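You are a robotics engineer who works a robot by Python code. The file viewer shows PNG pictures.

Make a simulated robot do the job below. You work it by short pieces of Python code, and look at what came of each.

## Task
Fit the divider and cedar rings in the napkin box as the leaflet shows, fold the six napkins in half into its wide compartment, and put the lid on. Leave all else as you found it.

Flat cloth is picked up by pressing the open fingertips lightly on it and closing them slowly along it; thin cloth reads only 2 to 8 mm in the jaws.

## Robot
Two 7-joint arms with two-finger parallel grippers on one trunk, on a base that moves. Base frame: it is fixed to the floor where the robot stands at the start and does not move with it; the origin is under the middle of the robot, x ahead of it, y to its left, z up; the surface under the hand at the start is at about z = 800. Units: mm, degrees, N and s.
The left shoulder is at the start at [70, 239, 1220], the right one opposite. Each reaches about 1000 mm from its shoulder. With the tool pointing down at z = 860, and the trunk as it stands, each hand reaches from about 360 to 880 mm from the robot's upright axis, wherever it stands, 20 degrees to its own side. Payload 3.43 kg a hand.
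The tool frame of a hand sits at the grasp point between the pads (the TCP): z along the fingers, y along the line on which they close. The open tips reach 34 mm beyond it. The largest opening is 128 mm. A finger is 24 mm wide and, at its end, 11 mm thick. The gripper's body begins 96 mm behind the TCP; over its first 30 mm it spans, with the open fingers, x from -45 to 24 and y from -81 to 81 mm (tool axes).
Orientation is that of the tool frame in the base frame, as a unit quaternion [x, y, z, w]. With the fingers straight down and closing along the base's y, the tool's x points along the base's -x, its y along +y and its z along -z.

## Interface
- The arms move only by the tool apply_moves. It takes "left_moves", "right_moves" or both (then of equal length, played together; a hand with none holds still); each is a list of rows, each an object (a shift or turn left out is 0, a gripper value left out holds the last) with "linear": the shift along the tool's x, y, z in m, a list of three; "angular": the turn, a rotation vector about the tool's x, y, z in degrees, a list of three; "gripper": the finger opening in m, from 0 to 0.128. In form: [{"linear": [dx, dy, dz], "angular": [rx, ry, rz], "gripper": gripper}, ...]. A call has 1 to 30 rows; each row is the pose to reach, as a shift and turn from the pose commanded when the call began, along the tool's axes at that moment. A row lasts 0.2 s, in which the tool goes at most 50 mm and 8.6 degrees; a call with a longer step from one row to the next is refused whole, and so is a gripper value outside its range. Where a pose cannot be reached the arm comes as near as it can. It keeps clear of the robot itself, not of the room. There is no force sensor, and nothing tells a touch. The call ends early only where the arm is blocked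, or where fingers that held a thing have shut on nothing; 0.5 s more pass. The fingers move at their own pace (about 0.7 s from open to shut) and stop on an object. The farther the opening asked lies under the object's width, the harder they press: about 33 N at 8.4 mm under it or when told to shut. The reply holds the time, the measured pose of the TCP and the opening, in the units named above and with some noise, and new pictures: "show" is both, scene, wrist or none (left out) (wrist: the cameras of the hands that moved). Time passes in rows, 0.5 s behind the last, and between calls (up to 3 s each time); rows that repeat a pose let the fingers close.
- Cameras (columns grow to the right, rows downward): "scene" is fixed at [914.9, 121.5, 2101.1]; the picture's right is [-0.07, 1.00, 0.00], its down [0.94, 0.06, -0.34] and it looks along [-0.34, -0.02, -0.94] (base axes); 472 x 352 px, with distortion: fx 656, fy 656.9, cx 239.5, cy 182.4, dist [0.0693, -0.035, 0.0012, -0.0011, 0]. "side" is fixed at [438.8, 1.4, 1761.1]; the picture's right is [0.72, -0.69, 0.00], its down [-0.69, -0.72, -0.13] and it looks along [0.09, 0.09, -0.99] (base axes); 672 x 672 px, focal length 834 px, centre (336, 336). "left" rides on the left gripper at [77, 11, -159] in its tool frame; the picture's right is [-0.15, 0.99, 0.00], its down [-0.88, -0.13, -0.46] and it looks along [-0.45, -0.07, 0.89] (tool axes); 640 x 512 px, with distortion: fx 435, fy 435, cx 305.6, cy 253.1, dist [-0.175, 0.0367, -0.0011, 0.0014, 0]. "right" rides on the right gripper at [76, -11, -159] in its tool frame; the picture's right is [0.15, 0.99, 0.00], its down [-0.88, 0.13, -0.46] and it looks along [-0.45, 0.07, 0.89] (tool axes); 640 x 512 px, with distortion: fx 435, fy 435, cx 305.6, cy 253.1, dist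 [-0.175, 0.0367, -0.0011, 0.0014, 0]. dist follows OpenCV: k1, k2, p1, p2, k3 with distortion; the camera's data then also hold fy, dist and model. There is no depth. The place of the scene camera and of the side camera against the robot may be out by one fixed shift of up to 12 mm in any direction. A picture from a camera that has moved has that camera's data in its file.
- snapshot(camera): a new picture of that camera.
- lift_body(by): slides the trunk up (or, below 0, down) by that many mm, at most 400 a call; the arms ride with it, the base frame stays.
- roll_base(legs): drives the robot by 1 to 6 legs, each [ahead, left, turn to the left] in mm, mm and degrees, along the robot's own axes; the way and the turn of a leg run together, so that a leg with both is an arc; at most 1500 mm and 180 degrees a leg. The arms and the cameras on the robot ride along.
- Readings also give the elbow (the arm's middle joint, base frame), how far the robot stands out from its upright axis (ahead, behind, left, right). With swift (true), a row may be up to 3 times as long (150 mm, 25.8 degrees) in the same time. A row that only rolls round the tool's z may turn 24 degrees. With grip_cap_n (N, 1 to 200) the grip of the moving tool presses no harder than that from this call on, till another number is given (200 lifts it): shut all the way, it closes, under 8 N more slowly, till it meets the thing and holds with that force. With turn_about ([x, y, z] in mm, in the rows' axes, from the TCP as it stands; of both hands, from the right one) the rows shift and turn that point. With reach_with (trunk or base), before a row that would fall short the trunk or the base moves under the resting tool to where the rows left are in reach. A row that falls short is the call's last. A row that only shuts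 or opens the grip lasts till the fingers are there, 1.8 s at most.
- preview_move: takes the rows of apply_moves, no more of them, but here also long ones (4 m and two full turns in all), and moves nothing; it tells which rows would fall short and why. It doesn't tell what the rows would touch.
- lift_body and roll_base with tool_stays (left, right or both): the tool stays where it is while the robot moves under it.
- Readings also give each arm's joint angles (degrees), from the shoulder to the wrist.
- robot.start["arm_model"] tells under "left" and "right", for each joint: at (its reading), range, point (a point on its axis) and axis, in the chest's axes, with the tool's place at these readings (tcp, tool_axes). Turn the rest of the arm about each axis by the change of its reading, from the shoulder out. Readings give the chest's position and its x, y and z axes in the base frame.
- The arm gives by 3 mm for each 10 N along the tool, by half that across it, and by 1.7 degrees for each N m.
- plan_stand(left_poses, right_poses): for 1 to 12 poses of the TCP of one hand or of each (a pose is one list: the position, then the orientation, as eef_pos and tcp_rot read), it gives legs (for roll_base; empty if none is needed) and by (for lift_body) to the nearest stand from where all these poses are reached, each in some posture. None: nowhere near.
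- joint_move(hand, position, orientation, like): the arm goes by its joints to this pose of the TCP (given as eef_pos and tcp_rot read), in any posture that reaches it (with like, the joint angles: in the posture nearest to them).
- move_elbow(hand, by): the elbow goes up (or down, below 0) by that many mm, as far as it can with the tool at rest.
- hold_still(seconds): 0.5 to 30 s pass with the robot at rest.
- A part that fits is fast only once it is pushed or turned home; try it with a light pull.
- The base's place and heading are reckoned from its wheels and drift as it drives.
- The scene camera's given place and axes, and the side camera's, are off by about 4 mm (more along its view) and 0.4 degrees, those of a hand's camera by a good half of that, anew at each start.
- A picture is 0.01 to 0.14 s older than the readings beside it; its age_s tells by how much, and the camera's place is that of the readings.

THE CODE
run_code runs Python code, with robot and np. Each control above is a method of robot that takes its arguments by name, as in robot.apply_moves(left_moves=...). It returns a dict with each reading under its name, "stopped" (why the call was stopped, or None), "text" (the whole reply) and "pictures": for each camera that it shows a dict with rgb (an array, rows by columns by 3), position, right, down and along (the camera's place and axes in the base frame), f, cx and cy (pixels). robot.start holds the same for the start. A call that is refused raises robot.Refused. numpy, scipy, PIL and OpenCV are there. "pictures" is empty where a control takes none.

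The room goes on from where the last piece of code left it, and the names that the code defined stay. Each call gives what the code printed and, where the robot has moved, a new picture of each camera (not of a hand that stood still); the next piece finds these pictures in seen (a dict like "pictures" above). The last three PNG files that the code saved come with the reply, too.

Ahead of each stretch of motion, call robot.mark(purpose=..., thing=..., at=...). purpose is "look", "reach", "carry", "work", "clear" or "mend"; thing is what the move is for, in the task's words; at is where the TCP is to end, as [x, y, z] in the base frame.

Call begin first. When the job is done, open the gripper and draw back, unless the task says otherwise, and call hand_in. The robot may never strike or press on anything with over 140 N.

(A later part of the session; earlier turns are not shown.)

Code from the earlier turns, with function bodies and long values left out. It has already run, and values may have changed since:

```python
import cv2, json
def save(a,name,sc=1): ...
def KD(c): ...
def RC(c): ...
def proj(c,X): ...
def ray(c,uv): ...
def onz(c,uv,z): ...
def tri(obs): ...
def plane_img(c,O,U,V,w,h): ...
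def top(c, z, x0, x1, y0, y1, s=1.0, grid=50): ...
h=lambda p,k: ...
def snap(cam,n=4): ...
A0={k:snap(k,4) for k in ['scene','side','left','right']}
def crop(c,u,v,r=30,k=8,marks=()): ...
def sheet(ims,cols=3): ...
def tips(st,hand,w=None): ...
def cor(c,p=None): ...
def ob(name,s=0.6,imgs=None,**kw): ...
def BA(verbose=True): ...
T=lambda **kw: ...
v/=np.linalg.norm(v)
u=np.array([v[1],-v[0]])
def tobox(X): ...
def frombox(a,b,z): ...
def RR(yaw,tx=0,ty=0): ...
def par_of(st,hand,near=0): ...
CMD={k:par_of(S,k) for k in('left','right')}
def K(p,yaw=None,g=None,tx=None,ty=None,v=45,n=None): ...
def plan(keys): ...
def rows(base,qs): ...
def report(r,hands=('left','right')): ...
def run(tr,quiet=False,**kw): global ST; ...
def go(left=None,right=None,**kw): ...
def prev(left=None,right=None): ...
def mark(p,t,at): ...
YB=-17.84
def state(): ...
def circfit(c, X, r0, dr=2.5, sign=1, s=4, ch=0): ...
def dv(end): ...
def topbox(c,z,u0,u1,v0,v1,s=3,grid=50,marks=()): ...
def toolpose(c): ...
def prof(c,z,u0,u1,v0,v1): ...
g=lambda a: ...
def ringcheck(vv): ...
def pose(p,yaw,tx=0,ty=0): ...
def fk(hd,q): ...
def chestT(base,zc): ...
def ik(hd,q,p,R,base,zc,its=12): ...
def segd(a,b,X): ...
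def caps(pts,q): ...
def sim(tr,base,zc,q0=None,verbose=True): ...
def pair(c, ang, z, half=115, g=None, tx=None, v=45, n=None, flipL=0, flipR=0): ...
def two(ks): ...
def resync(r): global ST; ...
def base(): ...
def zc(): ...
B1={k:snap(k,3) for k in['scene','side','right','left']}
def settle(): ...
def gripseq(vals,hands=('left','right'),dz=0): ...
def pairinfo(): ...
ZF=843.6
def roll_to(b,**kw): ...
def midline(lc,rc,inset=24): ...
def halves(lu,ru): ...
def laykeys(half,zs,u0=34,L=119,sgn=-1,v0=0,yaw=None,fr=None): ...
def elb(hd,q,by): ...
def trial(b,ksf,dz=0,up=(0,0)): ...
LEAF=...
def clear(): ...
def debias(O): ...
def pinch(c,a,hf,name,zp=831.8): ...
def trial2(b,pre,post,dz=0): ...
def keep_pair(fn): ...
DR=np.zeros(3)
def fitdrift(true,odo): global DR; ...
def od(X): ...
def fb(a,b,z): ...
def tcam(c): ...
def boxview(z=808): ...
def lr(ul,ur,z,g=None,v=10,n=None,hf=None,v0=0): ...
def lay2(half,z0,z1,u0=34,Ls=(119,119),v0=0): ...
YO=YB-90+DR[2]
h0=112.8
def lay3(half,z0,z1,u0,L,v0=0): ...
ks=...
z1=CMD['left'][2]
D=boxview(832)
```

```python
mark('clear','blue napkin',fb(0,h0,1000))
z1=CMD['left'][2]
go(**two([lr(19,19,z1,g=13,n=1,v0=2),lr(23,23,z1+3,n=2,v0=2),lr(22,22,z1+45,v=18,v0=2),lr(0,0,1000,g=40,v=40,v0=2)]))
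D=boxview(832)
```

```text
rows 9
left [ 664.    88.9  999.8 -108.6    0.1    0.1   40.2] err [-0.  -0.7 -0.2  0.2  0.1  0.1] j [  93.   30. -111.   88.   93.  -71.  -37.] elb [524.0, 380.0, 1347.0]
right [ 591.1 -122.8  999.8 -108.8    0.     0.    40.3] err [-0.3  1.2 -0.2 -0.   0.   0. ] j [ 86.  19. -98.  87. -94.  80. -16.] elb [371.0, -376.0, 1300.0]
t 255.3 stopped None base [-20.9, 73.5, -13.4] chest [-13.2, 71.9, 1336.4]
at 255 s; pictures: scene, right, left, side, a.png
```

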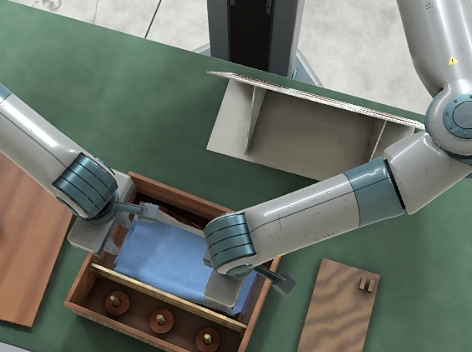

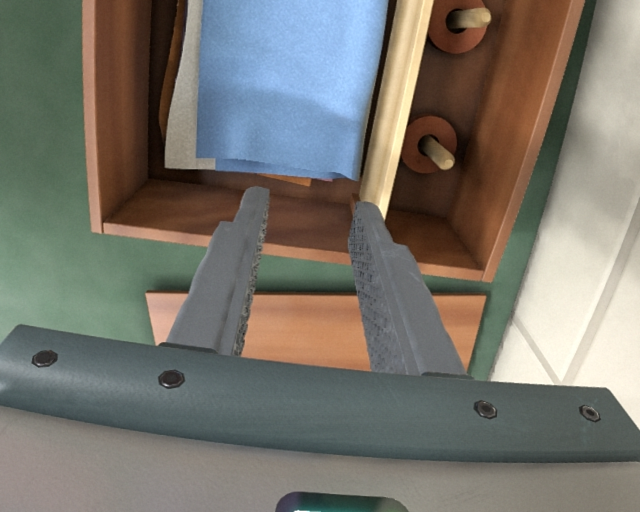

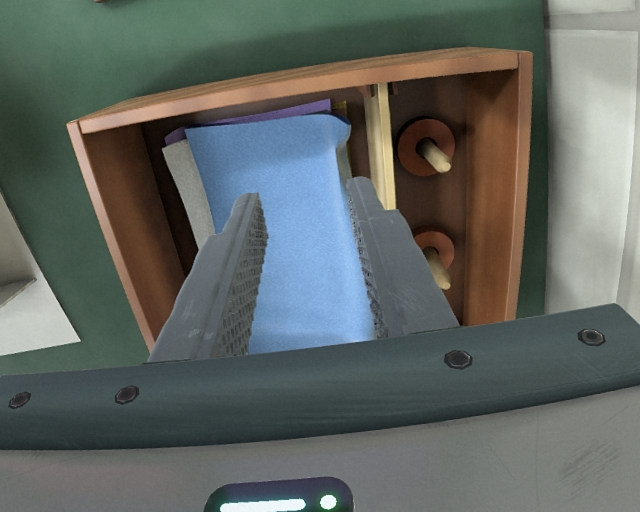

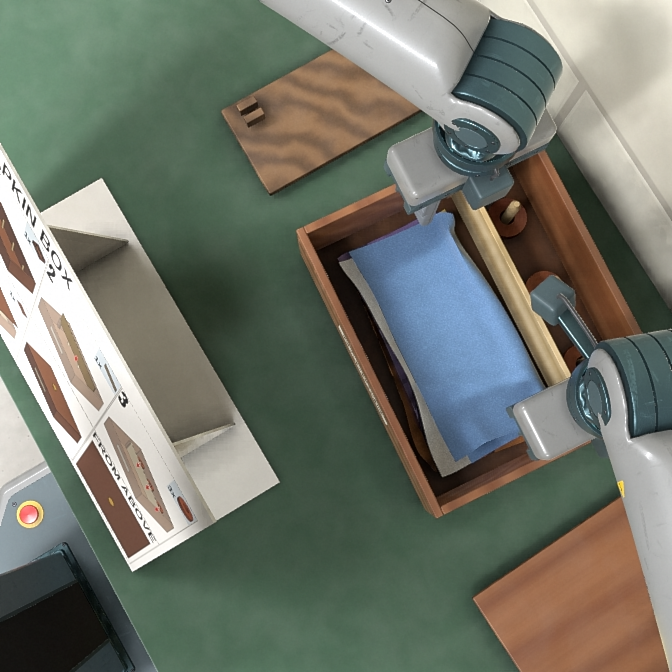

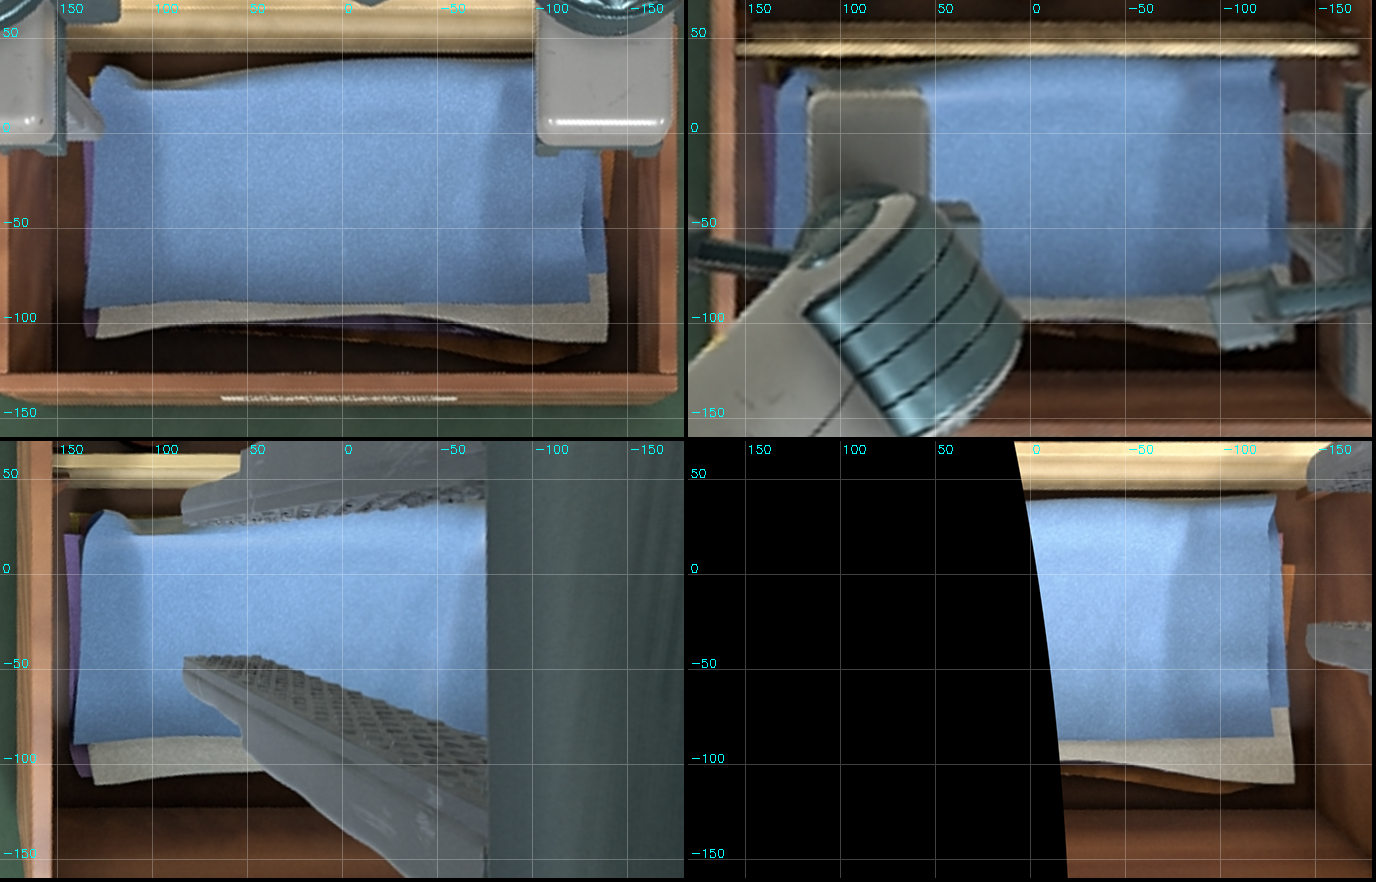

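```python
Xk,e=tri([(cor(A0['right']),(59.5,192.5)),(cor(B1['right']),(178,285)),(cor(B1['left']),(20.5,260.5))]);print('knob top',Xk,e)
print('lid NL',tri([(cor(A0['right']),(257.4,48.2)),(cor(B1['right']),(302.5,169)),(cor(B1['left']),(29.5,66)),(cor(A0['side']),(472.2,598))]))
print('lid NR',tri([(cor(B1['right']),(76,142)),(cor(B1['right']),(76,142))] ) if 0 else onz(cor(B1['right']),(76,142),813))
ims=[crop(A0['right'],64,192,30,8),crop(B1['right'],178,282,30,8),crop(B1['left'],23,258,30,8),crop(B1['left'],29,72,30,8),crop(B1['right'],300,172,30,8),crop(D['right'],150,300,30,8)]
save(sheet(ims,3),'a.png')
print(circfit(cor(A0['right']),Xk,13,dr=4,sign=1,ch=2))
```

```text
knob top [ 562.9 -397.3  835.8] [1.3, 1.1, 0.9]
lid NL (array([ 423.8, -230.4,  807.3]), [0.7, 0.8, 0.4, 0.4])
lid NR [ 373.6 -502.6  813. ]
(array([ 565.8, -398.8,  835.8]), np.float64(12.457035399257448))
at 255 s; pictures: a.png
```

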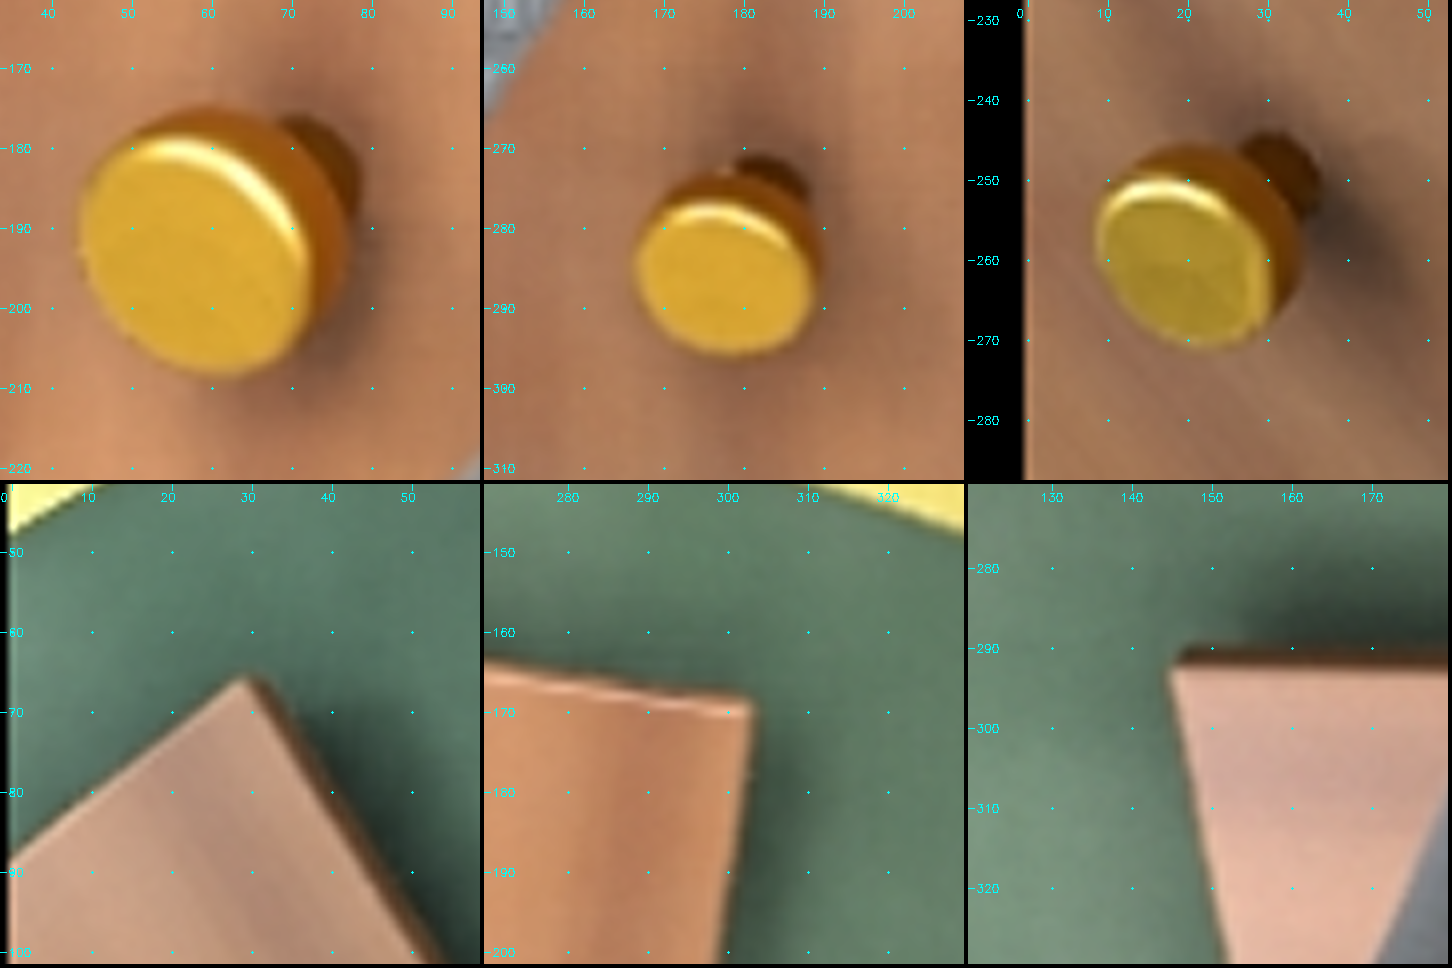

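```python
kb=od([563,-397.6,0])[:2];LY=-100.1+DR[2];print(kb)
mark('reach','lid',[*kb,852])
go(left=[K(fb(-10,220,1040),v=40),K(fb(-15,285,1060),v=30)],right=[K([kb[0]+8,kb[1]+70,990],LY-2,48,v=40),K([*kb,925],LY,v=30)])
E1={'right':snap('right',3)};debias(E1)
c=cor(E1['right'])
save(top(c,836,kb[0]-40,kb[0]+40,kb[1]-40,kb[1]+40,8,10),'a.png')
save(top(c,809,kb[0]-220,kb[0]+220,kb[1]-150,kb[1]+150,2.4,50),'b.png')
```

```text
[ 545.2 -405.5]
rows 10
left [ 704.9  254.6 1060.4 -108.6    0.2   -0.    40.2] err [ 0.3 -1.   0.4  0.2  0.2 -0. ] j [  98.   47. -109.   88.   96.  -77.  -55.] elb [477.0, 500.0, 1372.0]
right [ 545.  -405.   924.3 -101.3    0.1    0.2   46.2] err [-0.2  0.5 -0.7 -0.2  0.1  0.2] j [  80.   44. -100.   83.  -96.   71.  -52.] elb [242.0, -520.0, 1273.0]
t 258.0 stopped None base [-20.9, 73.5, -13.4] chest [-14.0, 71.4, 1338.1]
right bias [-0.1 -0.5 -0.6 -0.3  0.   0.1]
at 258 s; pictures: scene, right, left, side, a.png, b.png
```

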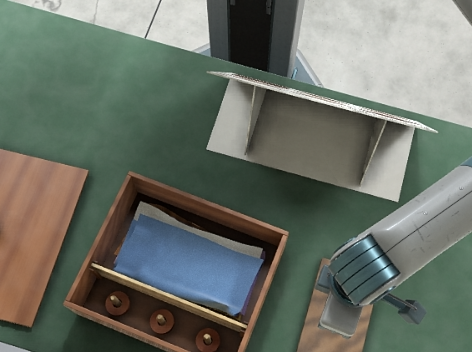

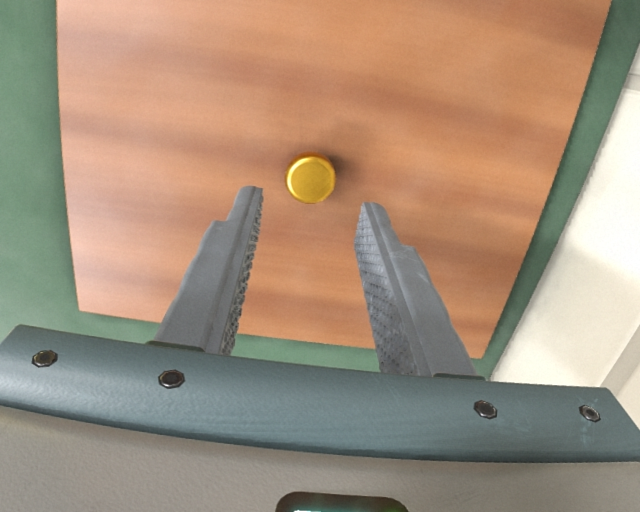

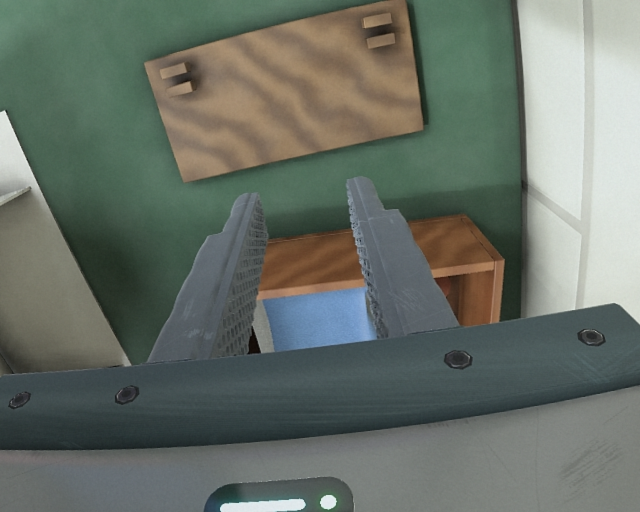

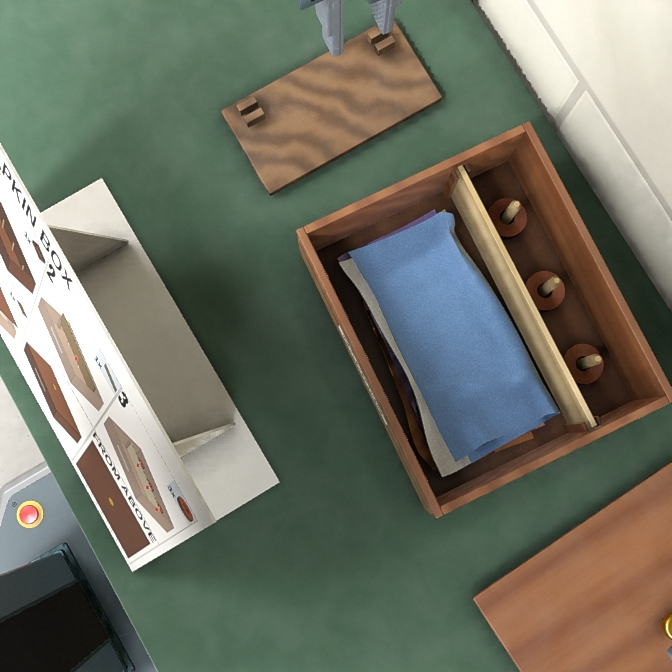

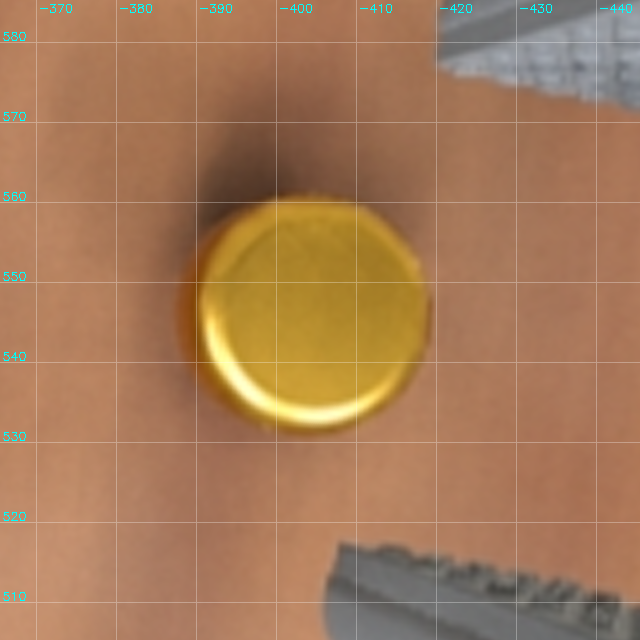

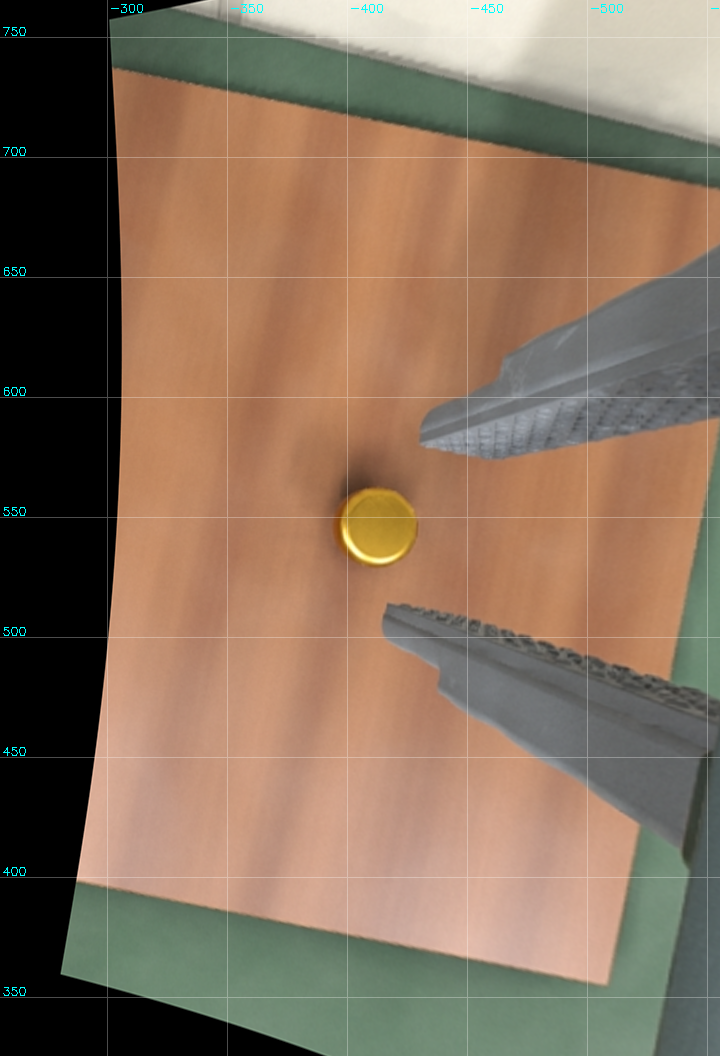

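```python
kb=np.array([546.3,-404.8]);LY=-101.3
go(right=[K([*kb,870],LY,tx=0,ty=0,v=25),K([*kb,851],v=10),K(None,g=10,n=1)])
E2={k:snap(k,3) for k in('right','side','scene')};TP2=toolpose(E2['right']);print(TP2)
save(topbox(cor(E2['side']),830,-160,160,-185,185,3.5,50),'a.png')
```

```text
rows 6
right [ 546.1 -403.8  851.  -101.3    0.3    0.2   29.1] err [-0.2  1.   0.   0.   0.3  0.2] j [  73.   41. -101.   76.  -98.   66.  -54.] elb [252.0, -502.0, 1232.0]
t 260.0 stopped None base [-20.9, 73.5, -13.4] chest [-14.2, 71.5, 1338.1]
[ 546.2 -404.7  851.  -101.3    0.2    0.1]
at 260 s; pictures: scene, right, side, a.png
```

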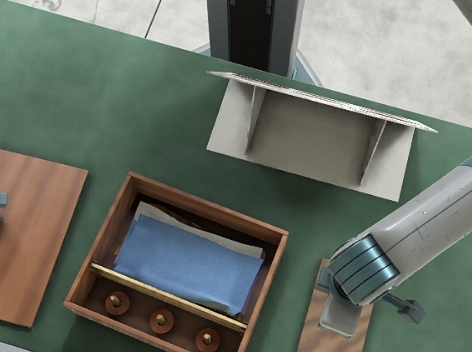

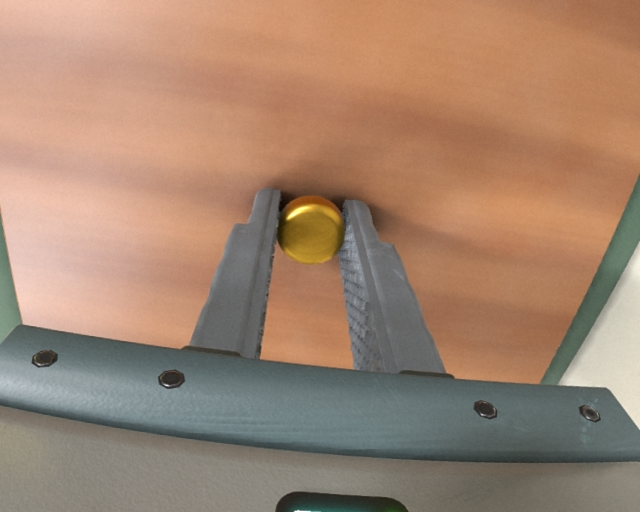

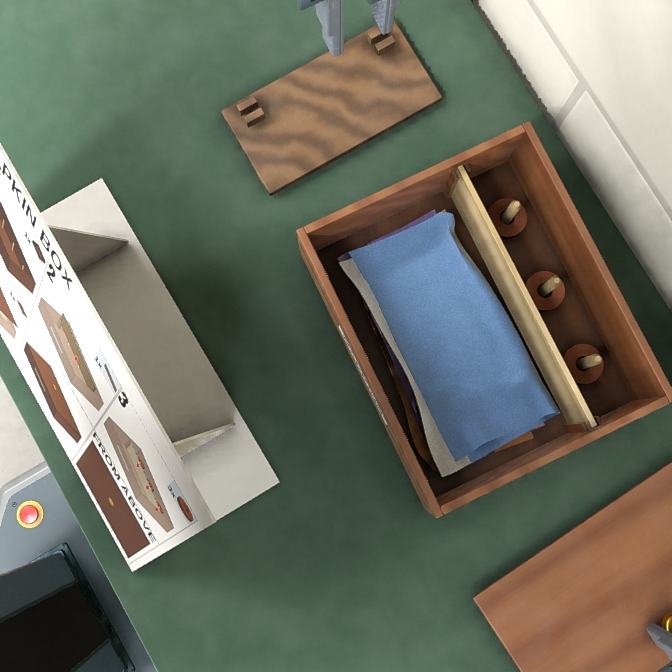

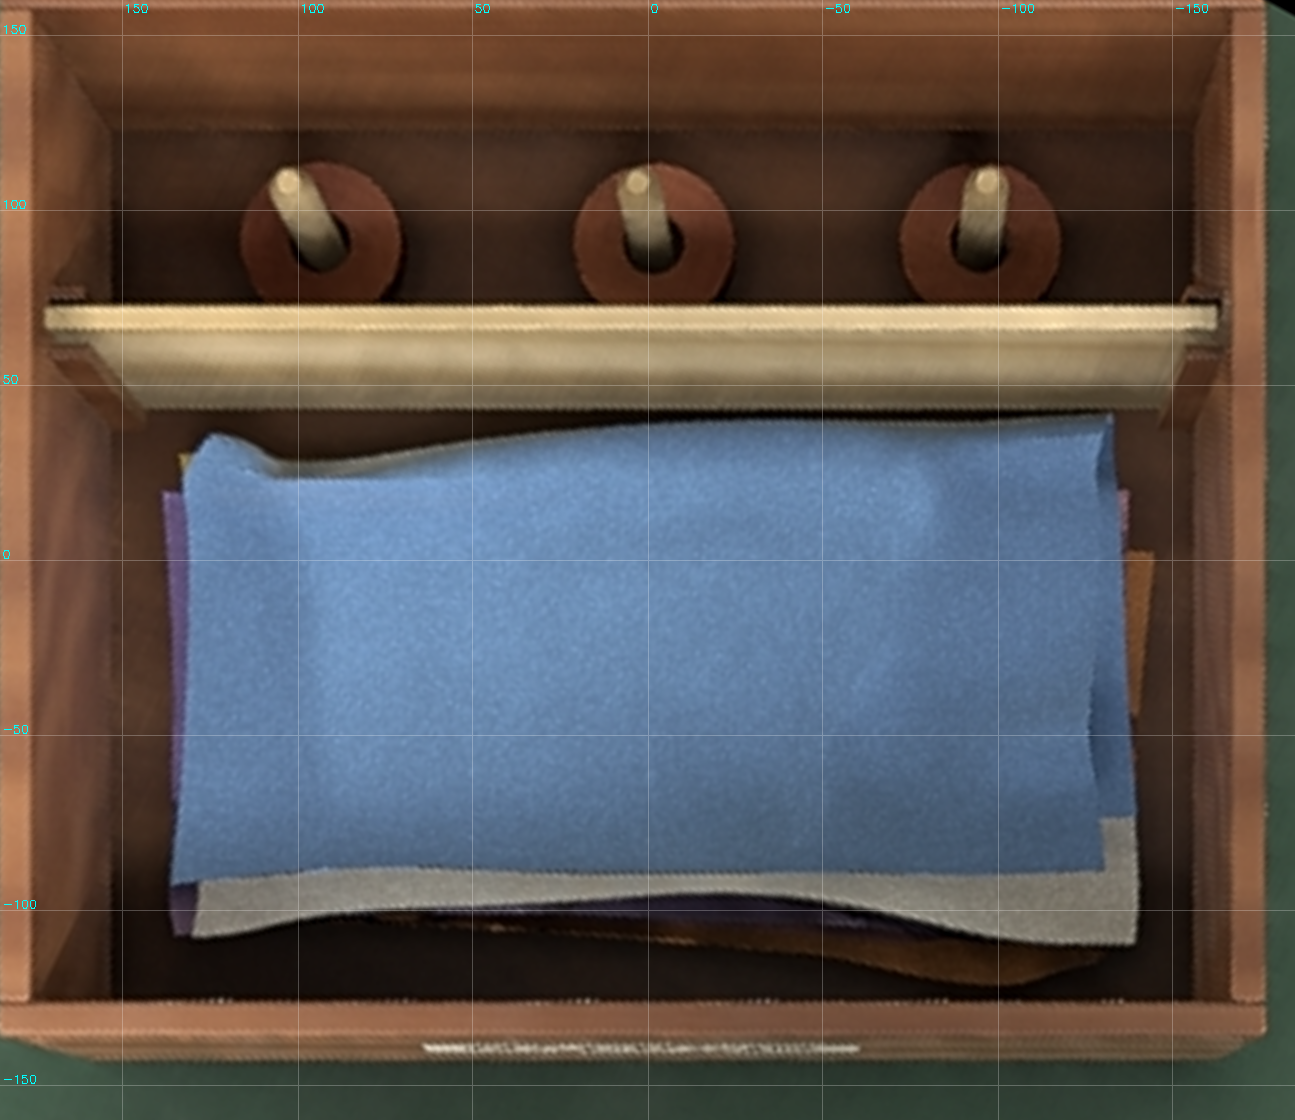

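```python
YL=YB+DR[2];tg=fb(0,0,950)
ks=[K([*kb,865],v=7),K([kb[0]-8,kb[1],920],v=22),K([kb[0]-35,kb[1]+8,982],LY+4,v=25),K([500,-250,992],-58,v=28),K([570,-85,990],YL-4,v=28),K([tg[0],tg[1],975],YL,v=16)]
tr=plan({'right':ks});sim(tr,base(),zc())
# lid corner clearance to wall plane and leaflet
mw=[];ml=[]
for q in tr['right']:
    Cn=np.array([q[:3]+RR(*q[3:6]).apply([a,b,47]) for a in(-140,140) for b in(-167,167)])
    mw.append(min((858-(x-0.236*(y+9)))*0.973 for x,y,z in Cn));ml.append(min(segd(Cn[i],Cn[j],LEAF) for i,j in((0,1),(1,3),(3,2),(2,0))))
print(np.round(mw),np.round(min(ml)))
mark('carry','lid',tg)
if min(mw)>8: run(tr)
```

```text
right: err 0@2 leaf 178(part 5)@18 jmargin 26(j2)@26 end [  83.    3.  -99.   69.  -93.   79. -108.] elb [ 405.3 -265.1 1279.7]
[41. 41. 42. 45. 48. 55. 64. 68. 66. 63. 61. 63. 69. 76. 82. 87. 92. 95. 98. 99. 97. 93. 87. 81. 75. 70. 67.] 173.0
rows 27
right [626.1 -17.2 975.  -18.8  -0.3   0.2  29.1] err [-0.9  1.9  0.   0.  -0.3  0.2] j [  83.    4.  -99.   72.  -93.   78. -105.] elb [407.0, -273.0, 1283.0]
t 266.0 stopped None base [-20.9, 73.5, -13.4] chest [-12.5, 73.1, 1337.5]
at 266 s; pictures: scene, right, side
```

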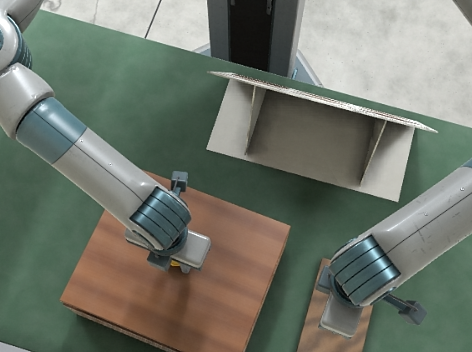

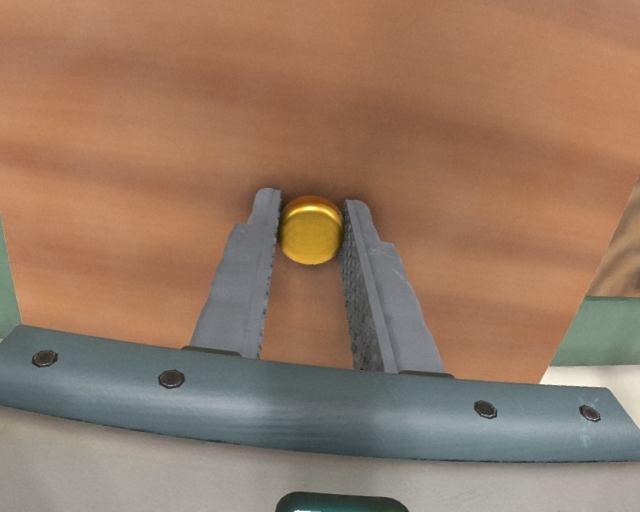

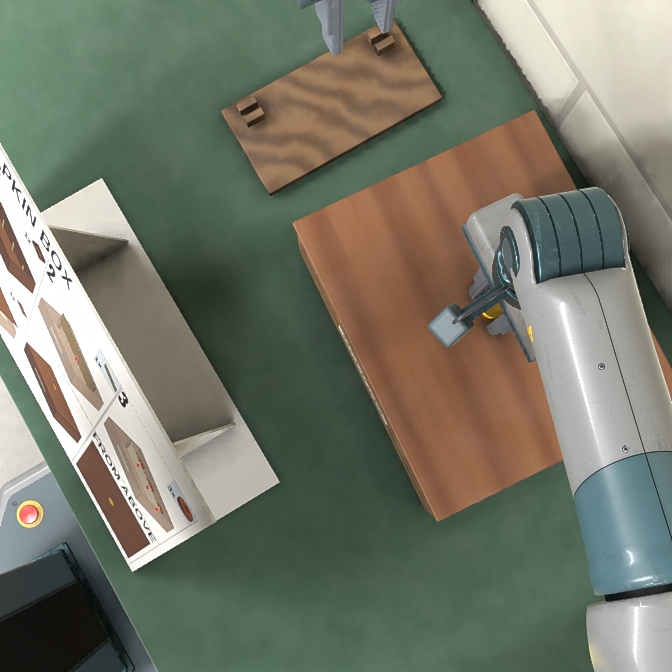

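```python
E3={k:snap(k,4) for k in('right','side','scene','left')};TP3=toolpose(E3['right']);print(TP3,CMD['right'])
def cornersheet(items):
    ims=[]
    for c,z,lab in items:
        for a,b in((-140,167),(140,167),(-140,-167),(140,-167)):
            im=topbox(c,z,a-16,a+16,b-16,b+16,8,1000,[(a,b)]);cv2.putText(im,f'{lab} {a},{b}',(4,248),0,0.5,(255,255,255),1);ims.append(im)
    return sheet(ims,4)
save(cornersheet([(cor(E2['side']),901.4,'box side'),(cor(E3['side']),933,'lid side'),(cor(E2['scene']),901.4,'box scene'),(cor(E3['scene']),933,'lid scene')]),'a.png')
save(E3['left']['rgb'],'b.png',2)
```

```text
[626.3 -17.5 975.  -18.8  -0.3   0.1] [627.  -19.1 975.  -18.8   0.    0.   10. ]
at 266 s; pictures: a.png, b.png
```

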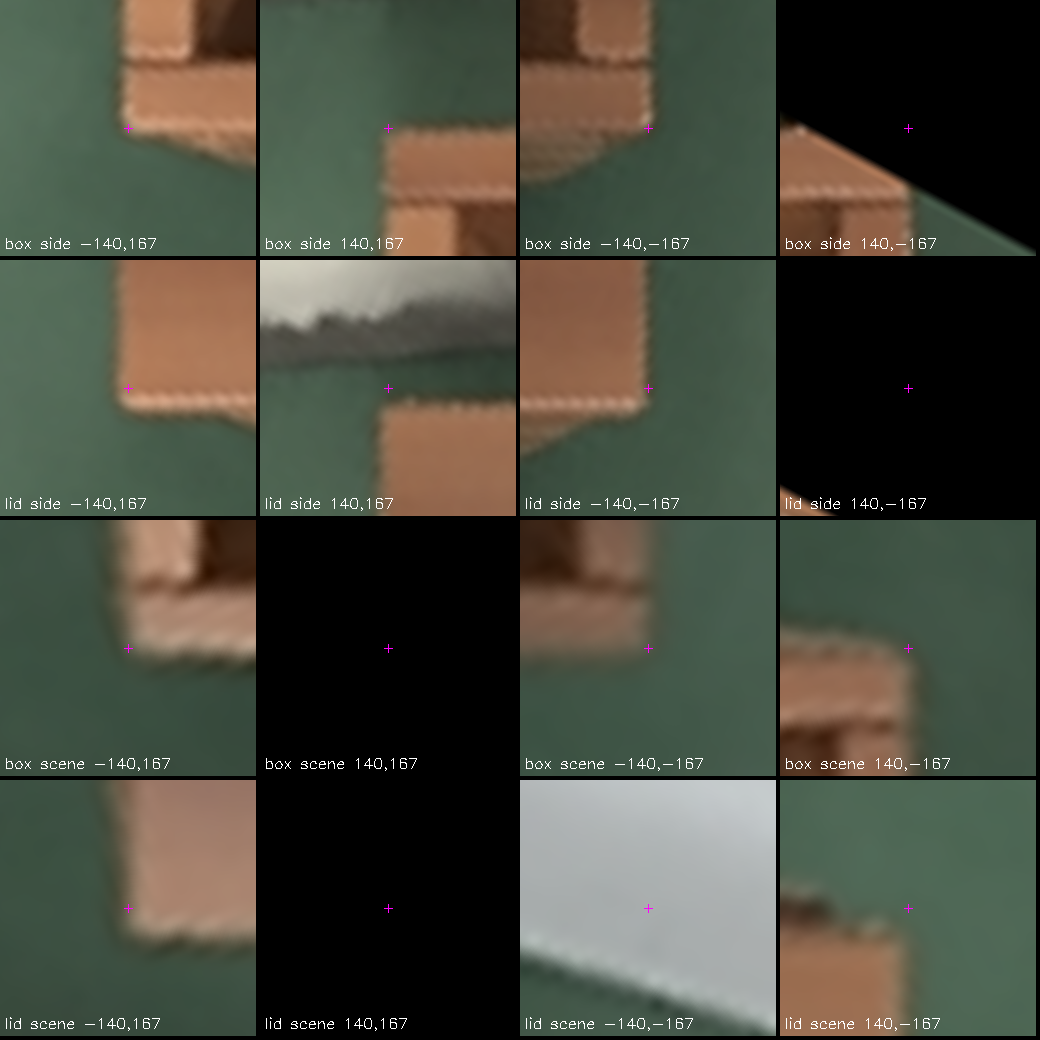

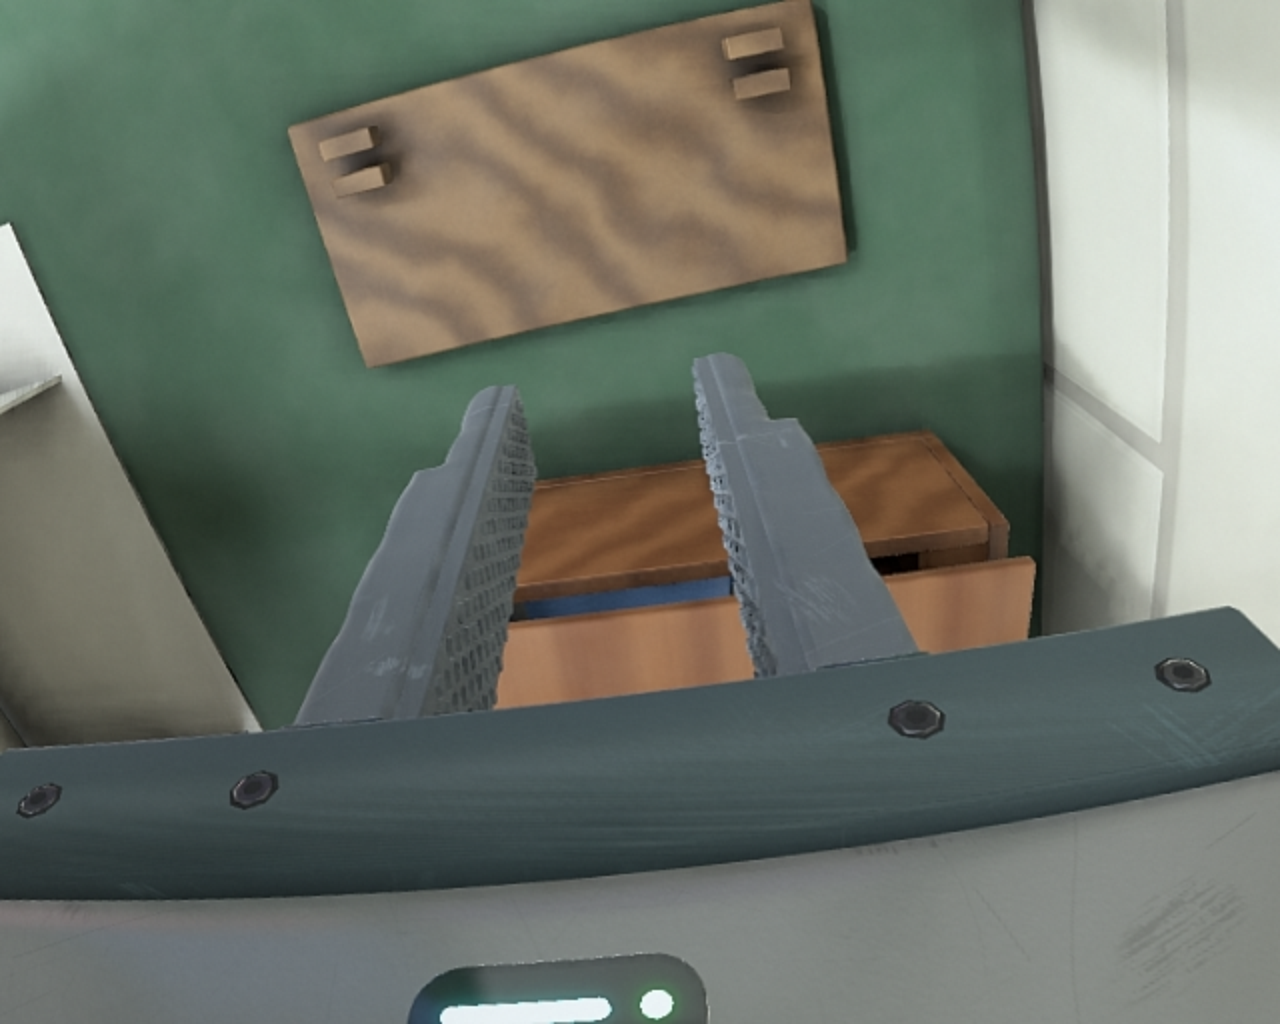

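```python
p=CMD['right'][:3].copy();p[:2]+=2.4*u-0.5*v
mark('work','lid',[p[0],p[1],946])
go(right=[K([p[0],p[1],966],tx=0.2,v=5),K([p[0],p[1],945.5],v=5)])
E4={k:snap(k,4) for k in('right','side','scene','left')};TP4=toolpose(E4['right']);print(TP4)
zl=TP4[2]-42
save(cornersheet([(cor(E2['side']),901.4,'box side'),(cor(E4['side']),zl,'lid side'),(cor(E2['scene']),901.4,'box scene'),(cor(E4['scene']),zl,'lid scene')]),'a.png')
save(sheet([crop(E2['side'],370,370,40,6),crop(E4['side'],370,370,40,6),crop(E3['left'],470,265,50,5),crop(E4['left'],470,265,50,5)],2),'b.png')
```

```text
rows 7
right [628.  -18.1 949.9 -18.8   0.2  -0.   29.1] err [-1.2  2.2  4.4  0.   0.  -0. ] j [  81.    3. -100.   70.  -95.   77. -107.] elb [407.0, -265.0, 1268.0]
t 267.7 stopped None base [-20.9, 73.5, -13.4] chest [-14.0, 73.4, 1337.7]
[628.  -18.2 949.9 -18.8   0.2  -0. ]
at 268 s; pictures: scene, right, side, a.png, b.png
```

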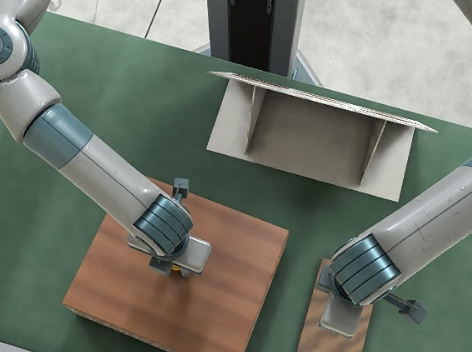

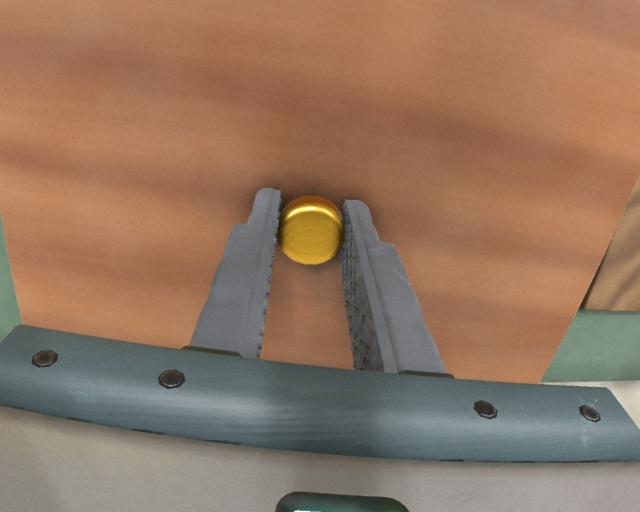

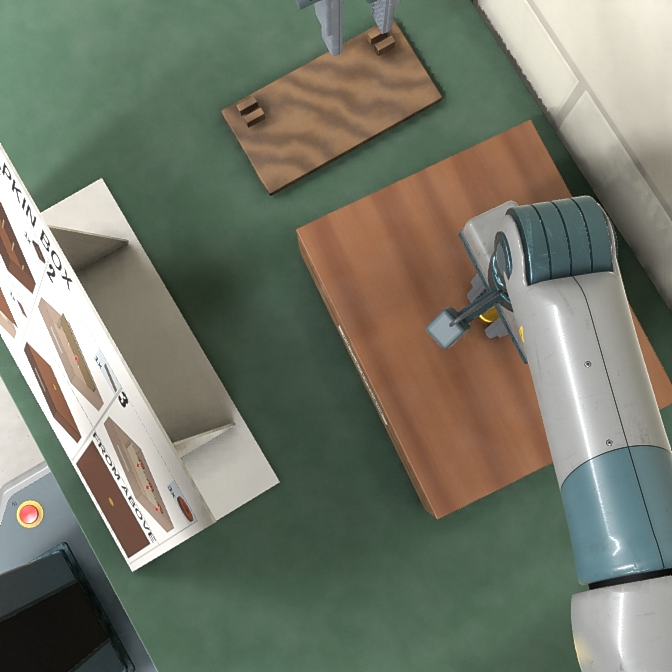

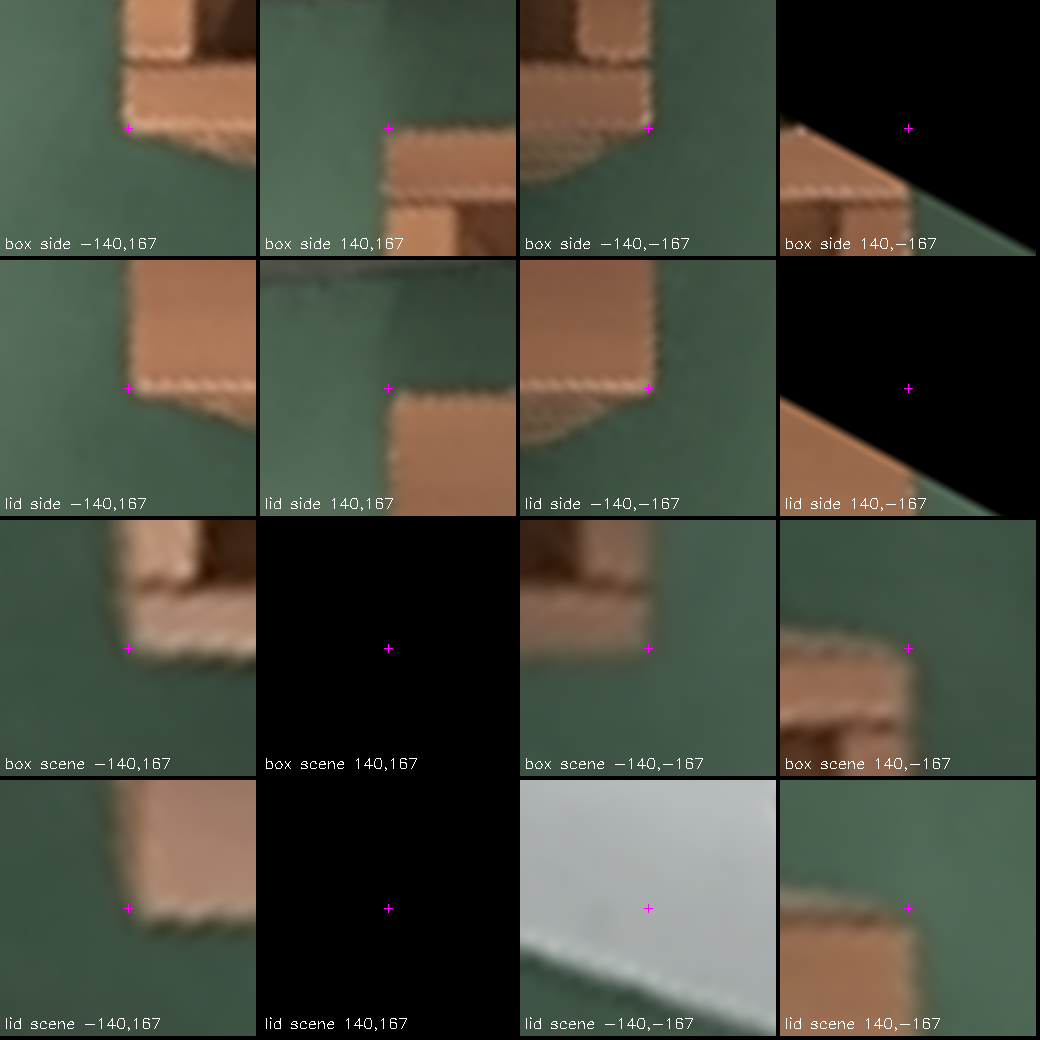

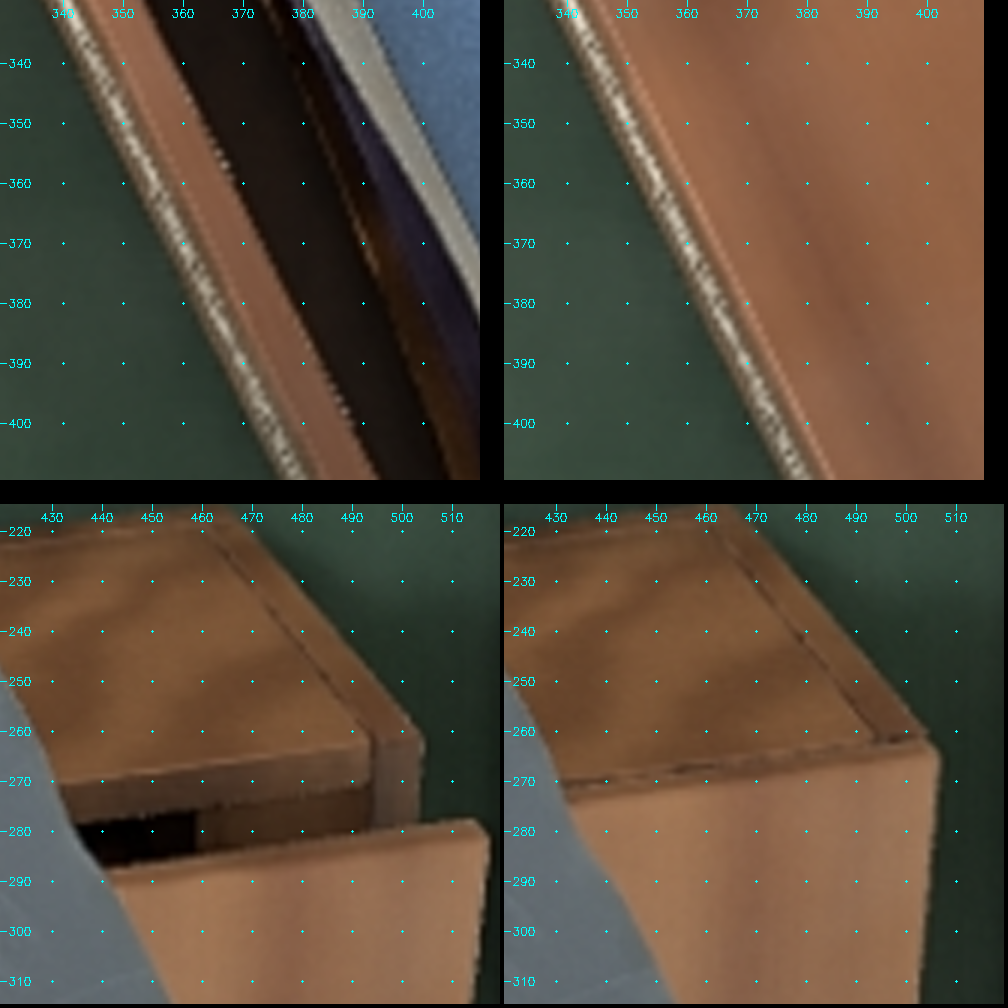

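```python
p=CMD['right'][:3].copy()
go(right=[K([p[0],p[1],936],v=4)])
E5={k:snap(k,3) for k in('right','left')};print(toolpose(E5['right']))
save(sheet([crop(E4['left'],470,265,40,6),crop(E5['left'],470,265,40,6),crop(E4['left'],300,295,40,6),crop(E5['left'],300,295,40,6),crop(E4['right'],311,228,40,6),crop(E5['right'],311,228,40,6)],2),'b.png')
```

```text
rows 3
right [627.9 -18.1 949.9 -18.8   0.2  -0.2  29.1] err [-1.3  2.2 13.9  0.   0.  -0.2] j [  81.    3. -100.   69.  -95.   77. -107.] elb [407.0, -264.0, 1267.0]
t 268.5 stopped None base [-20.9, 73.5, -13.4] chest [-16.3, 73.4, 1337.9]
[628.1 -18.4 950.  -18.8   0.2  -0.2]
at 269 s; pictures: scene, side, b.png
```

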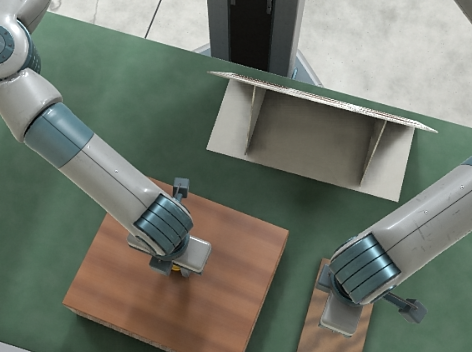

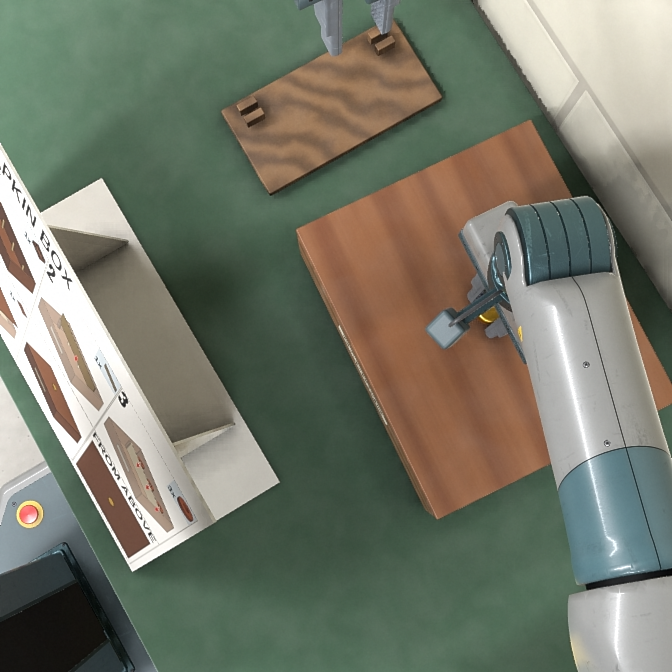

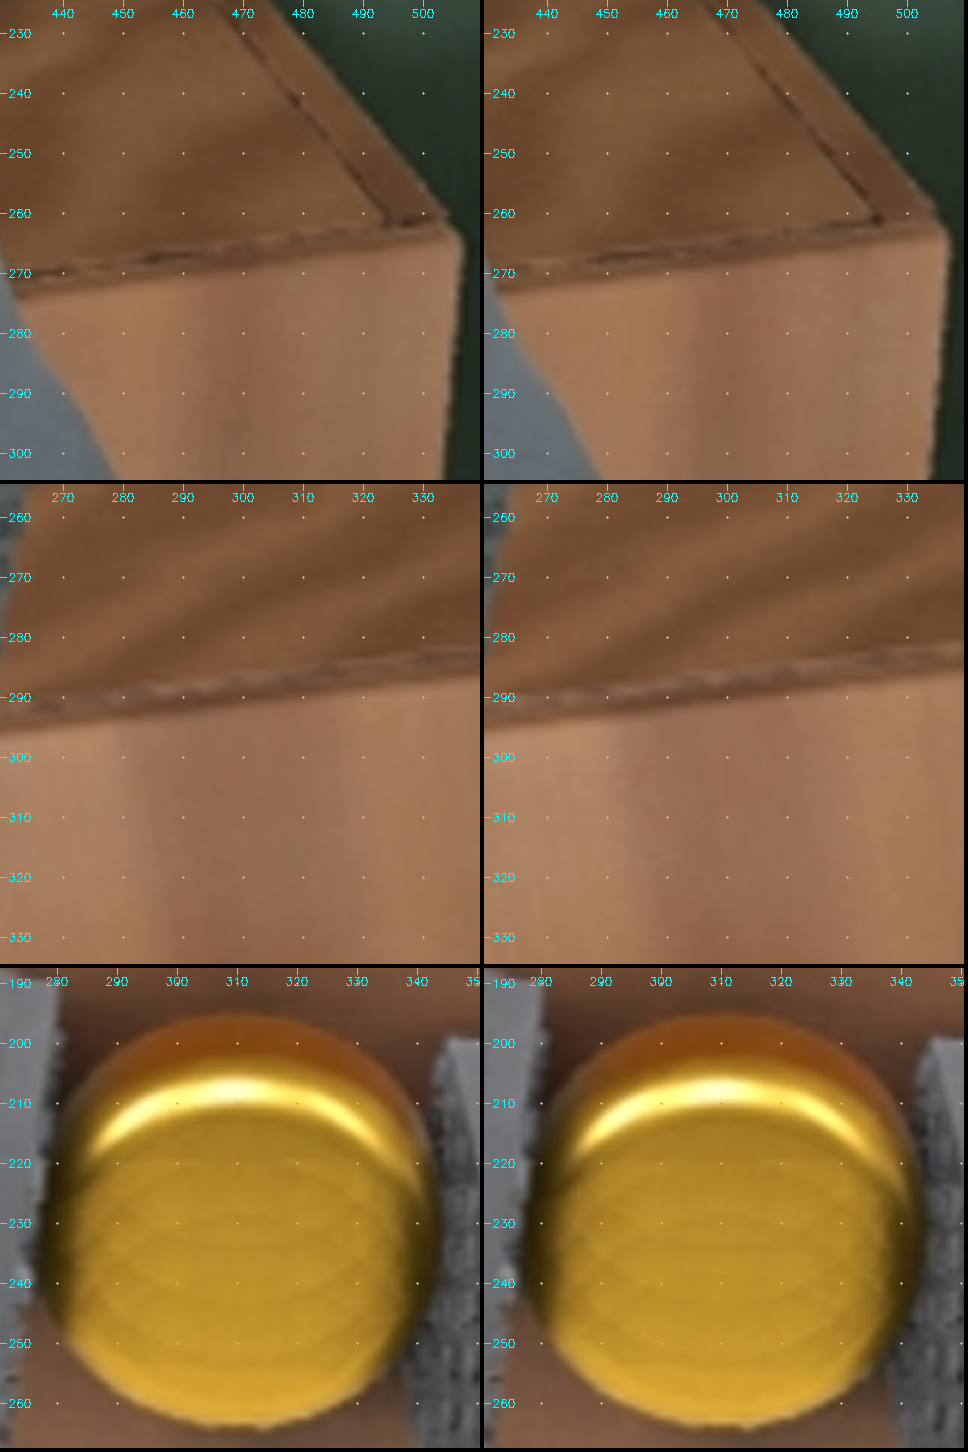

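```python
p=CMD['right'][:3].copy();q=CMD['left'][:3].copy()
mark('clear','lid',[530,-230,1070])
go(right=[K([p[0],p[1],949],n=3),K(None,g=60,n=1),K([p[0],p[1],1010],g=70,v=30),K([530,-230,1070],g=100,v=40)],left=[K(q),K(q),K(q,g=60),K(q,g=100)])
E6={k:snap(k,4) for k in('right','side','scene','left')}
save(cornersheet([(cor(E2['side']),901.4,'box side'),(cor(E6['side']),907.5,'lid side'),(cor(E2['scene']),901.4,'box scene'),(cor(E6['scene']),907.5,'lid scene')]),'a.png')
save(np.hstack([A0['side']['rgb'],E6['side']['rgb']]),'b.png')
```

```text
rows 14
left [ 704.5  255.2 1059.5 -108.7   -0.2   -0.1  100.2] err [-0.1 -0.4 -0.5  0.1 -0.2 -0.1] j [  98.   47. -109.   89.   96.  -76.  -55.] elb [476.0, 501.0, 1372.0]
right [ 529.5 -228.3 1070.3  -18.6    0.2    0.3  101.1] err [-0.5  1.7  0.3  0.1 -0.   0.3] j [  92.   35.  -98.  102.  -89.   83. -108.] elb [300.0, -477.0, 1348.0]
t 272.3 stopped None base [-20.8, 73.5, -13.4] chest [-13.7, 72.2, 1336.6]
at 272 s; pictures: scene, right, left, side, a.png, b.png
```

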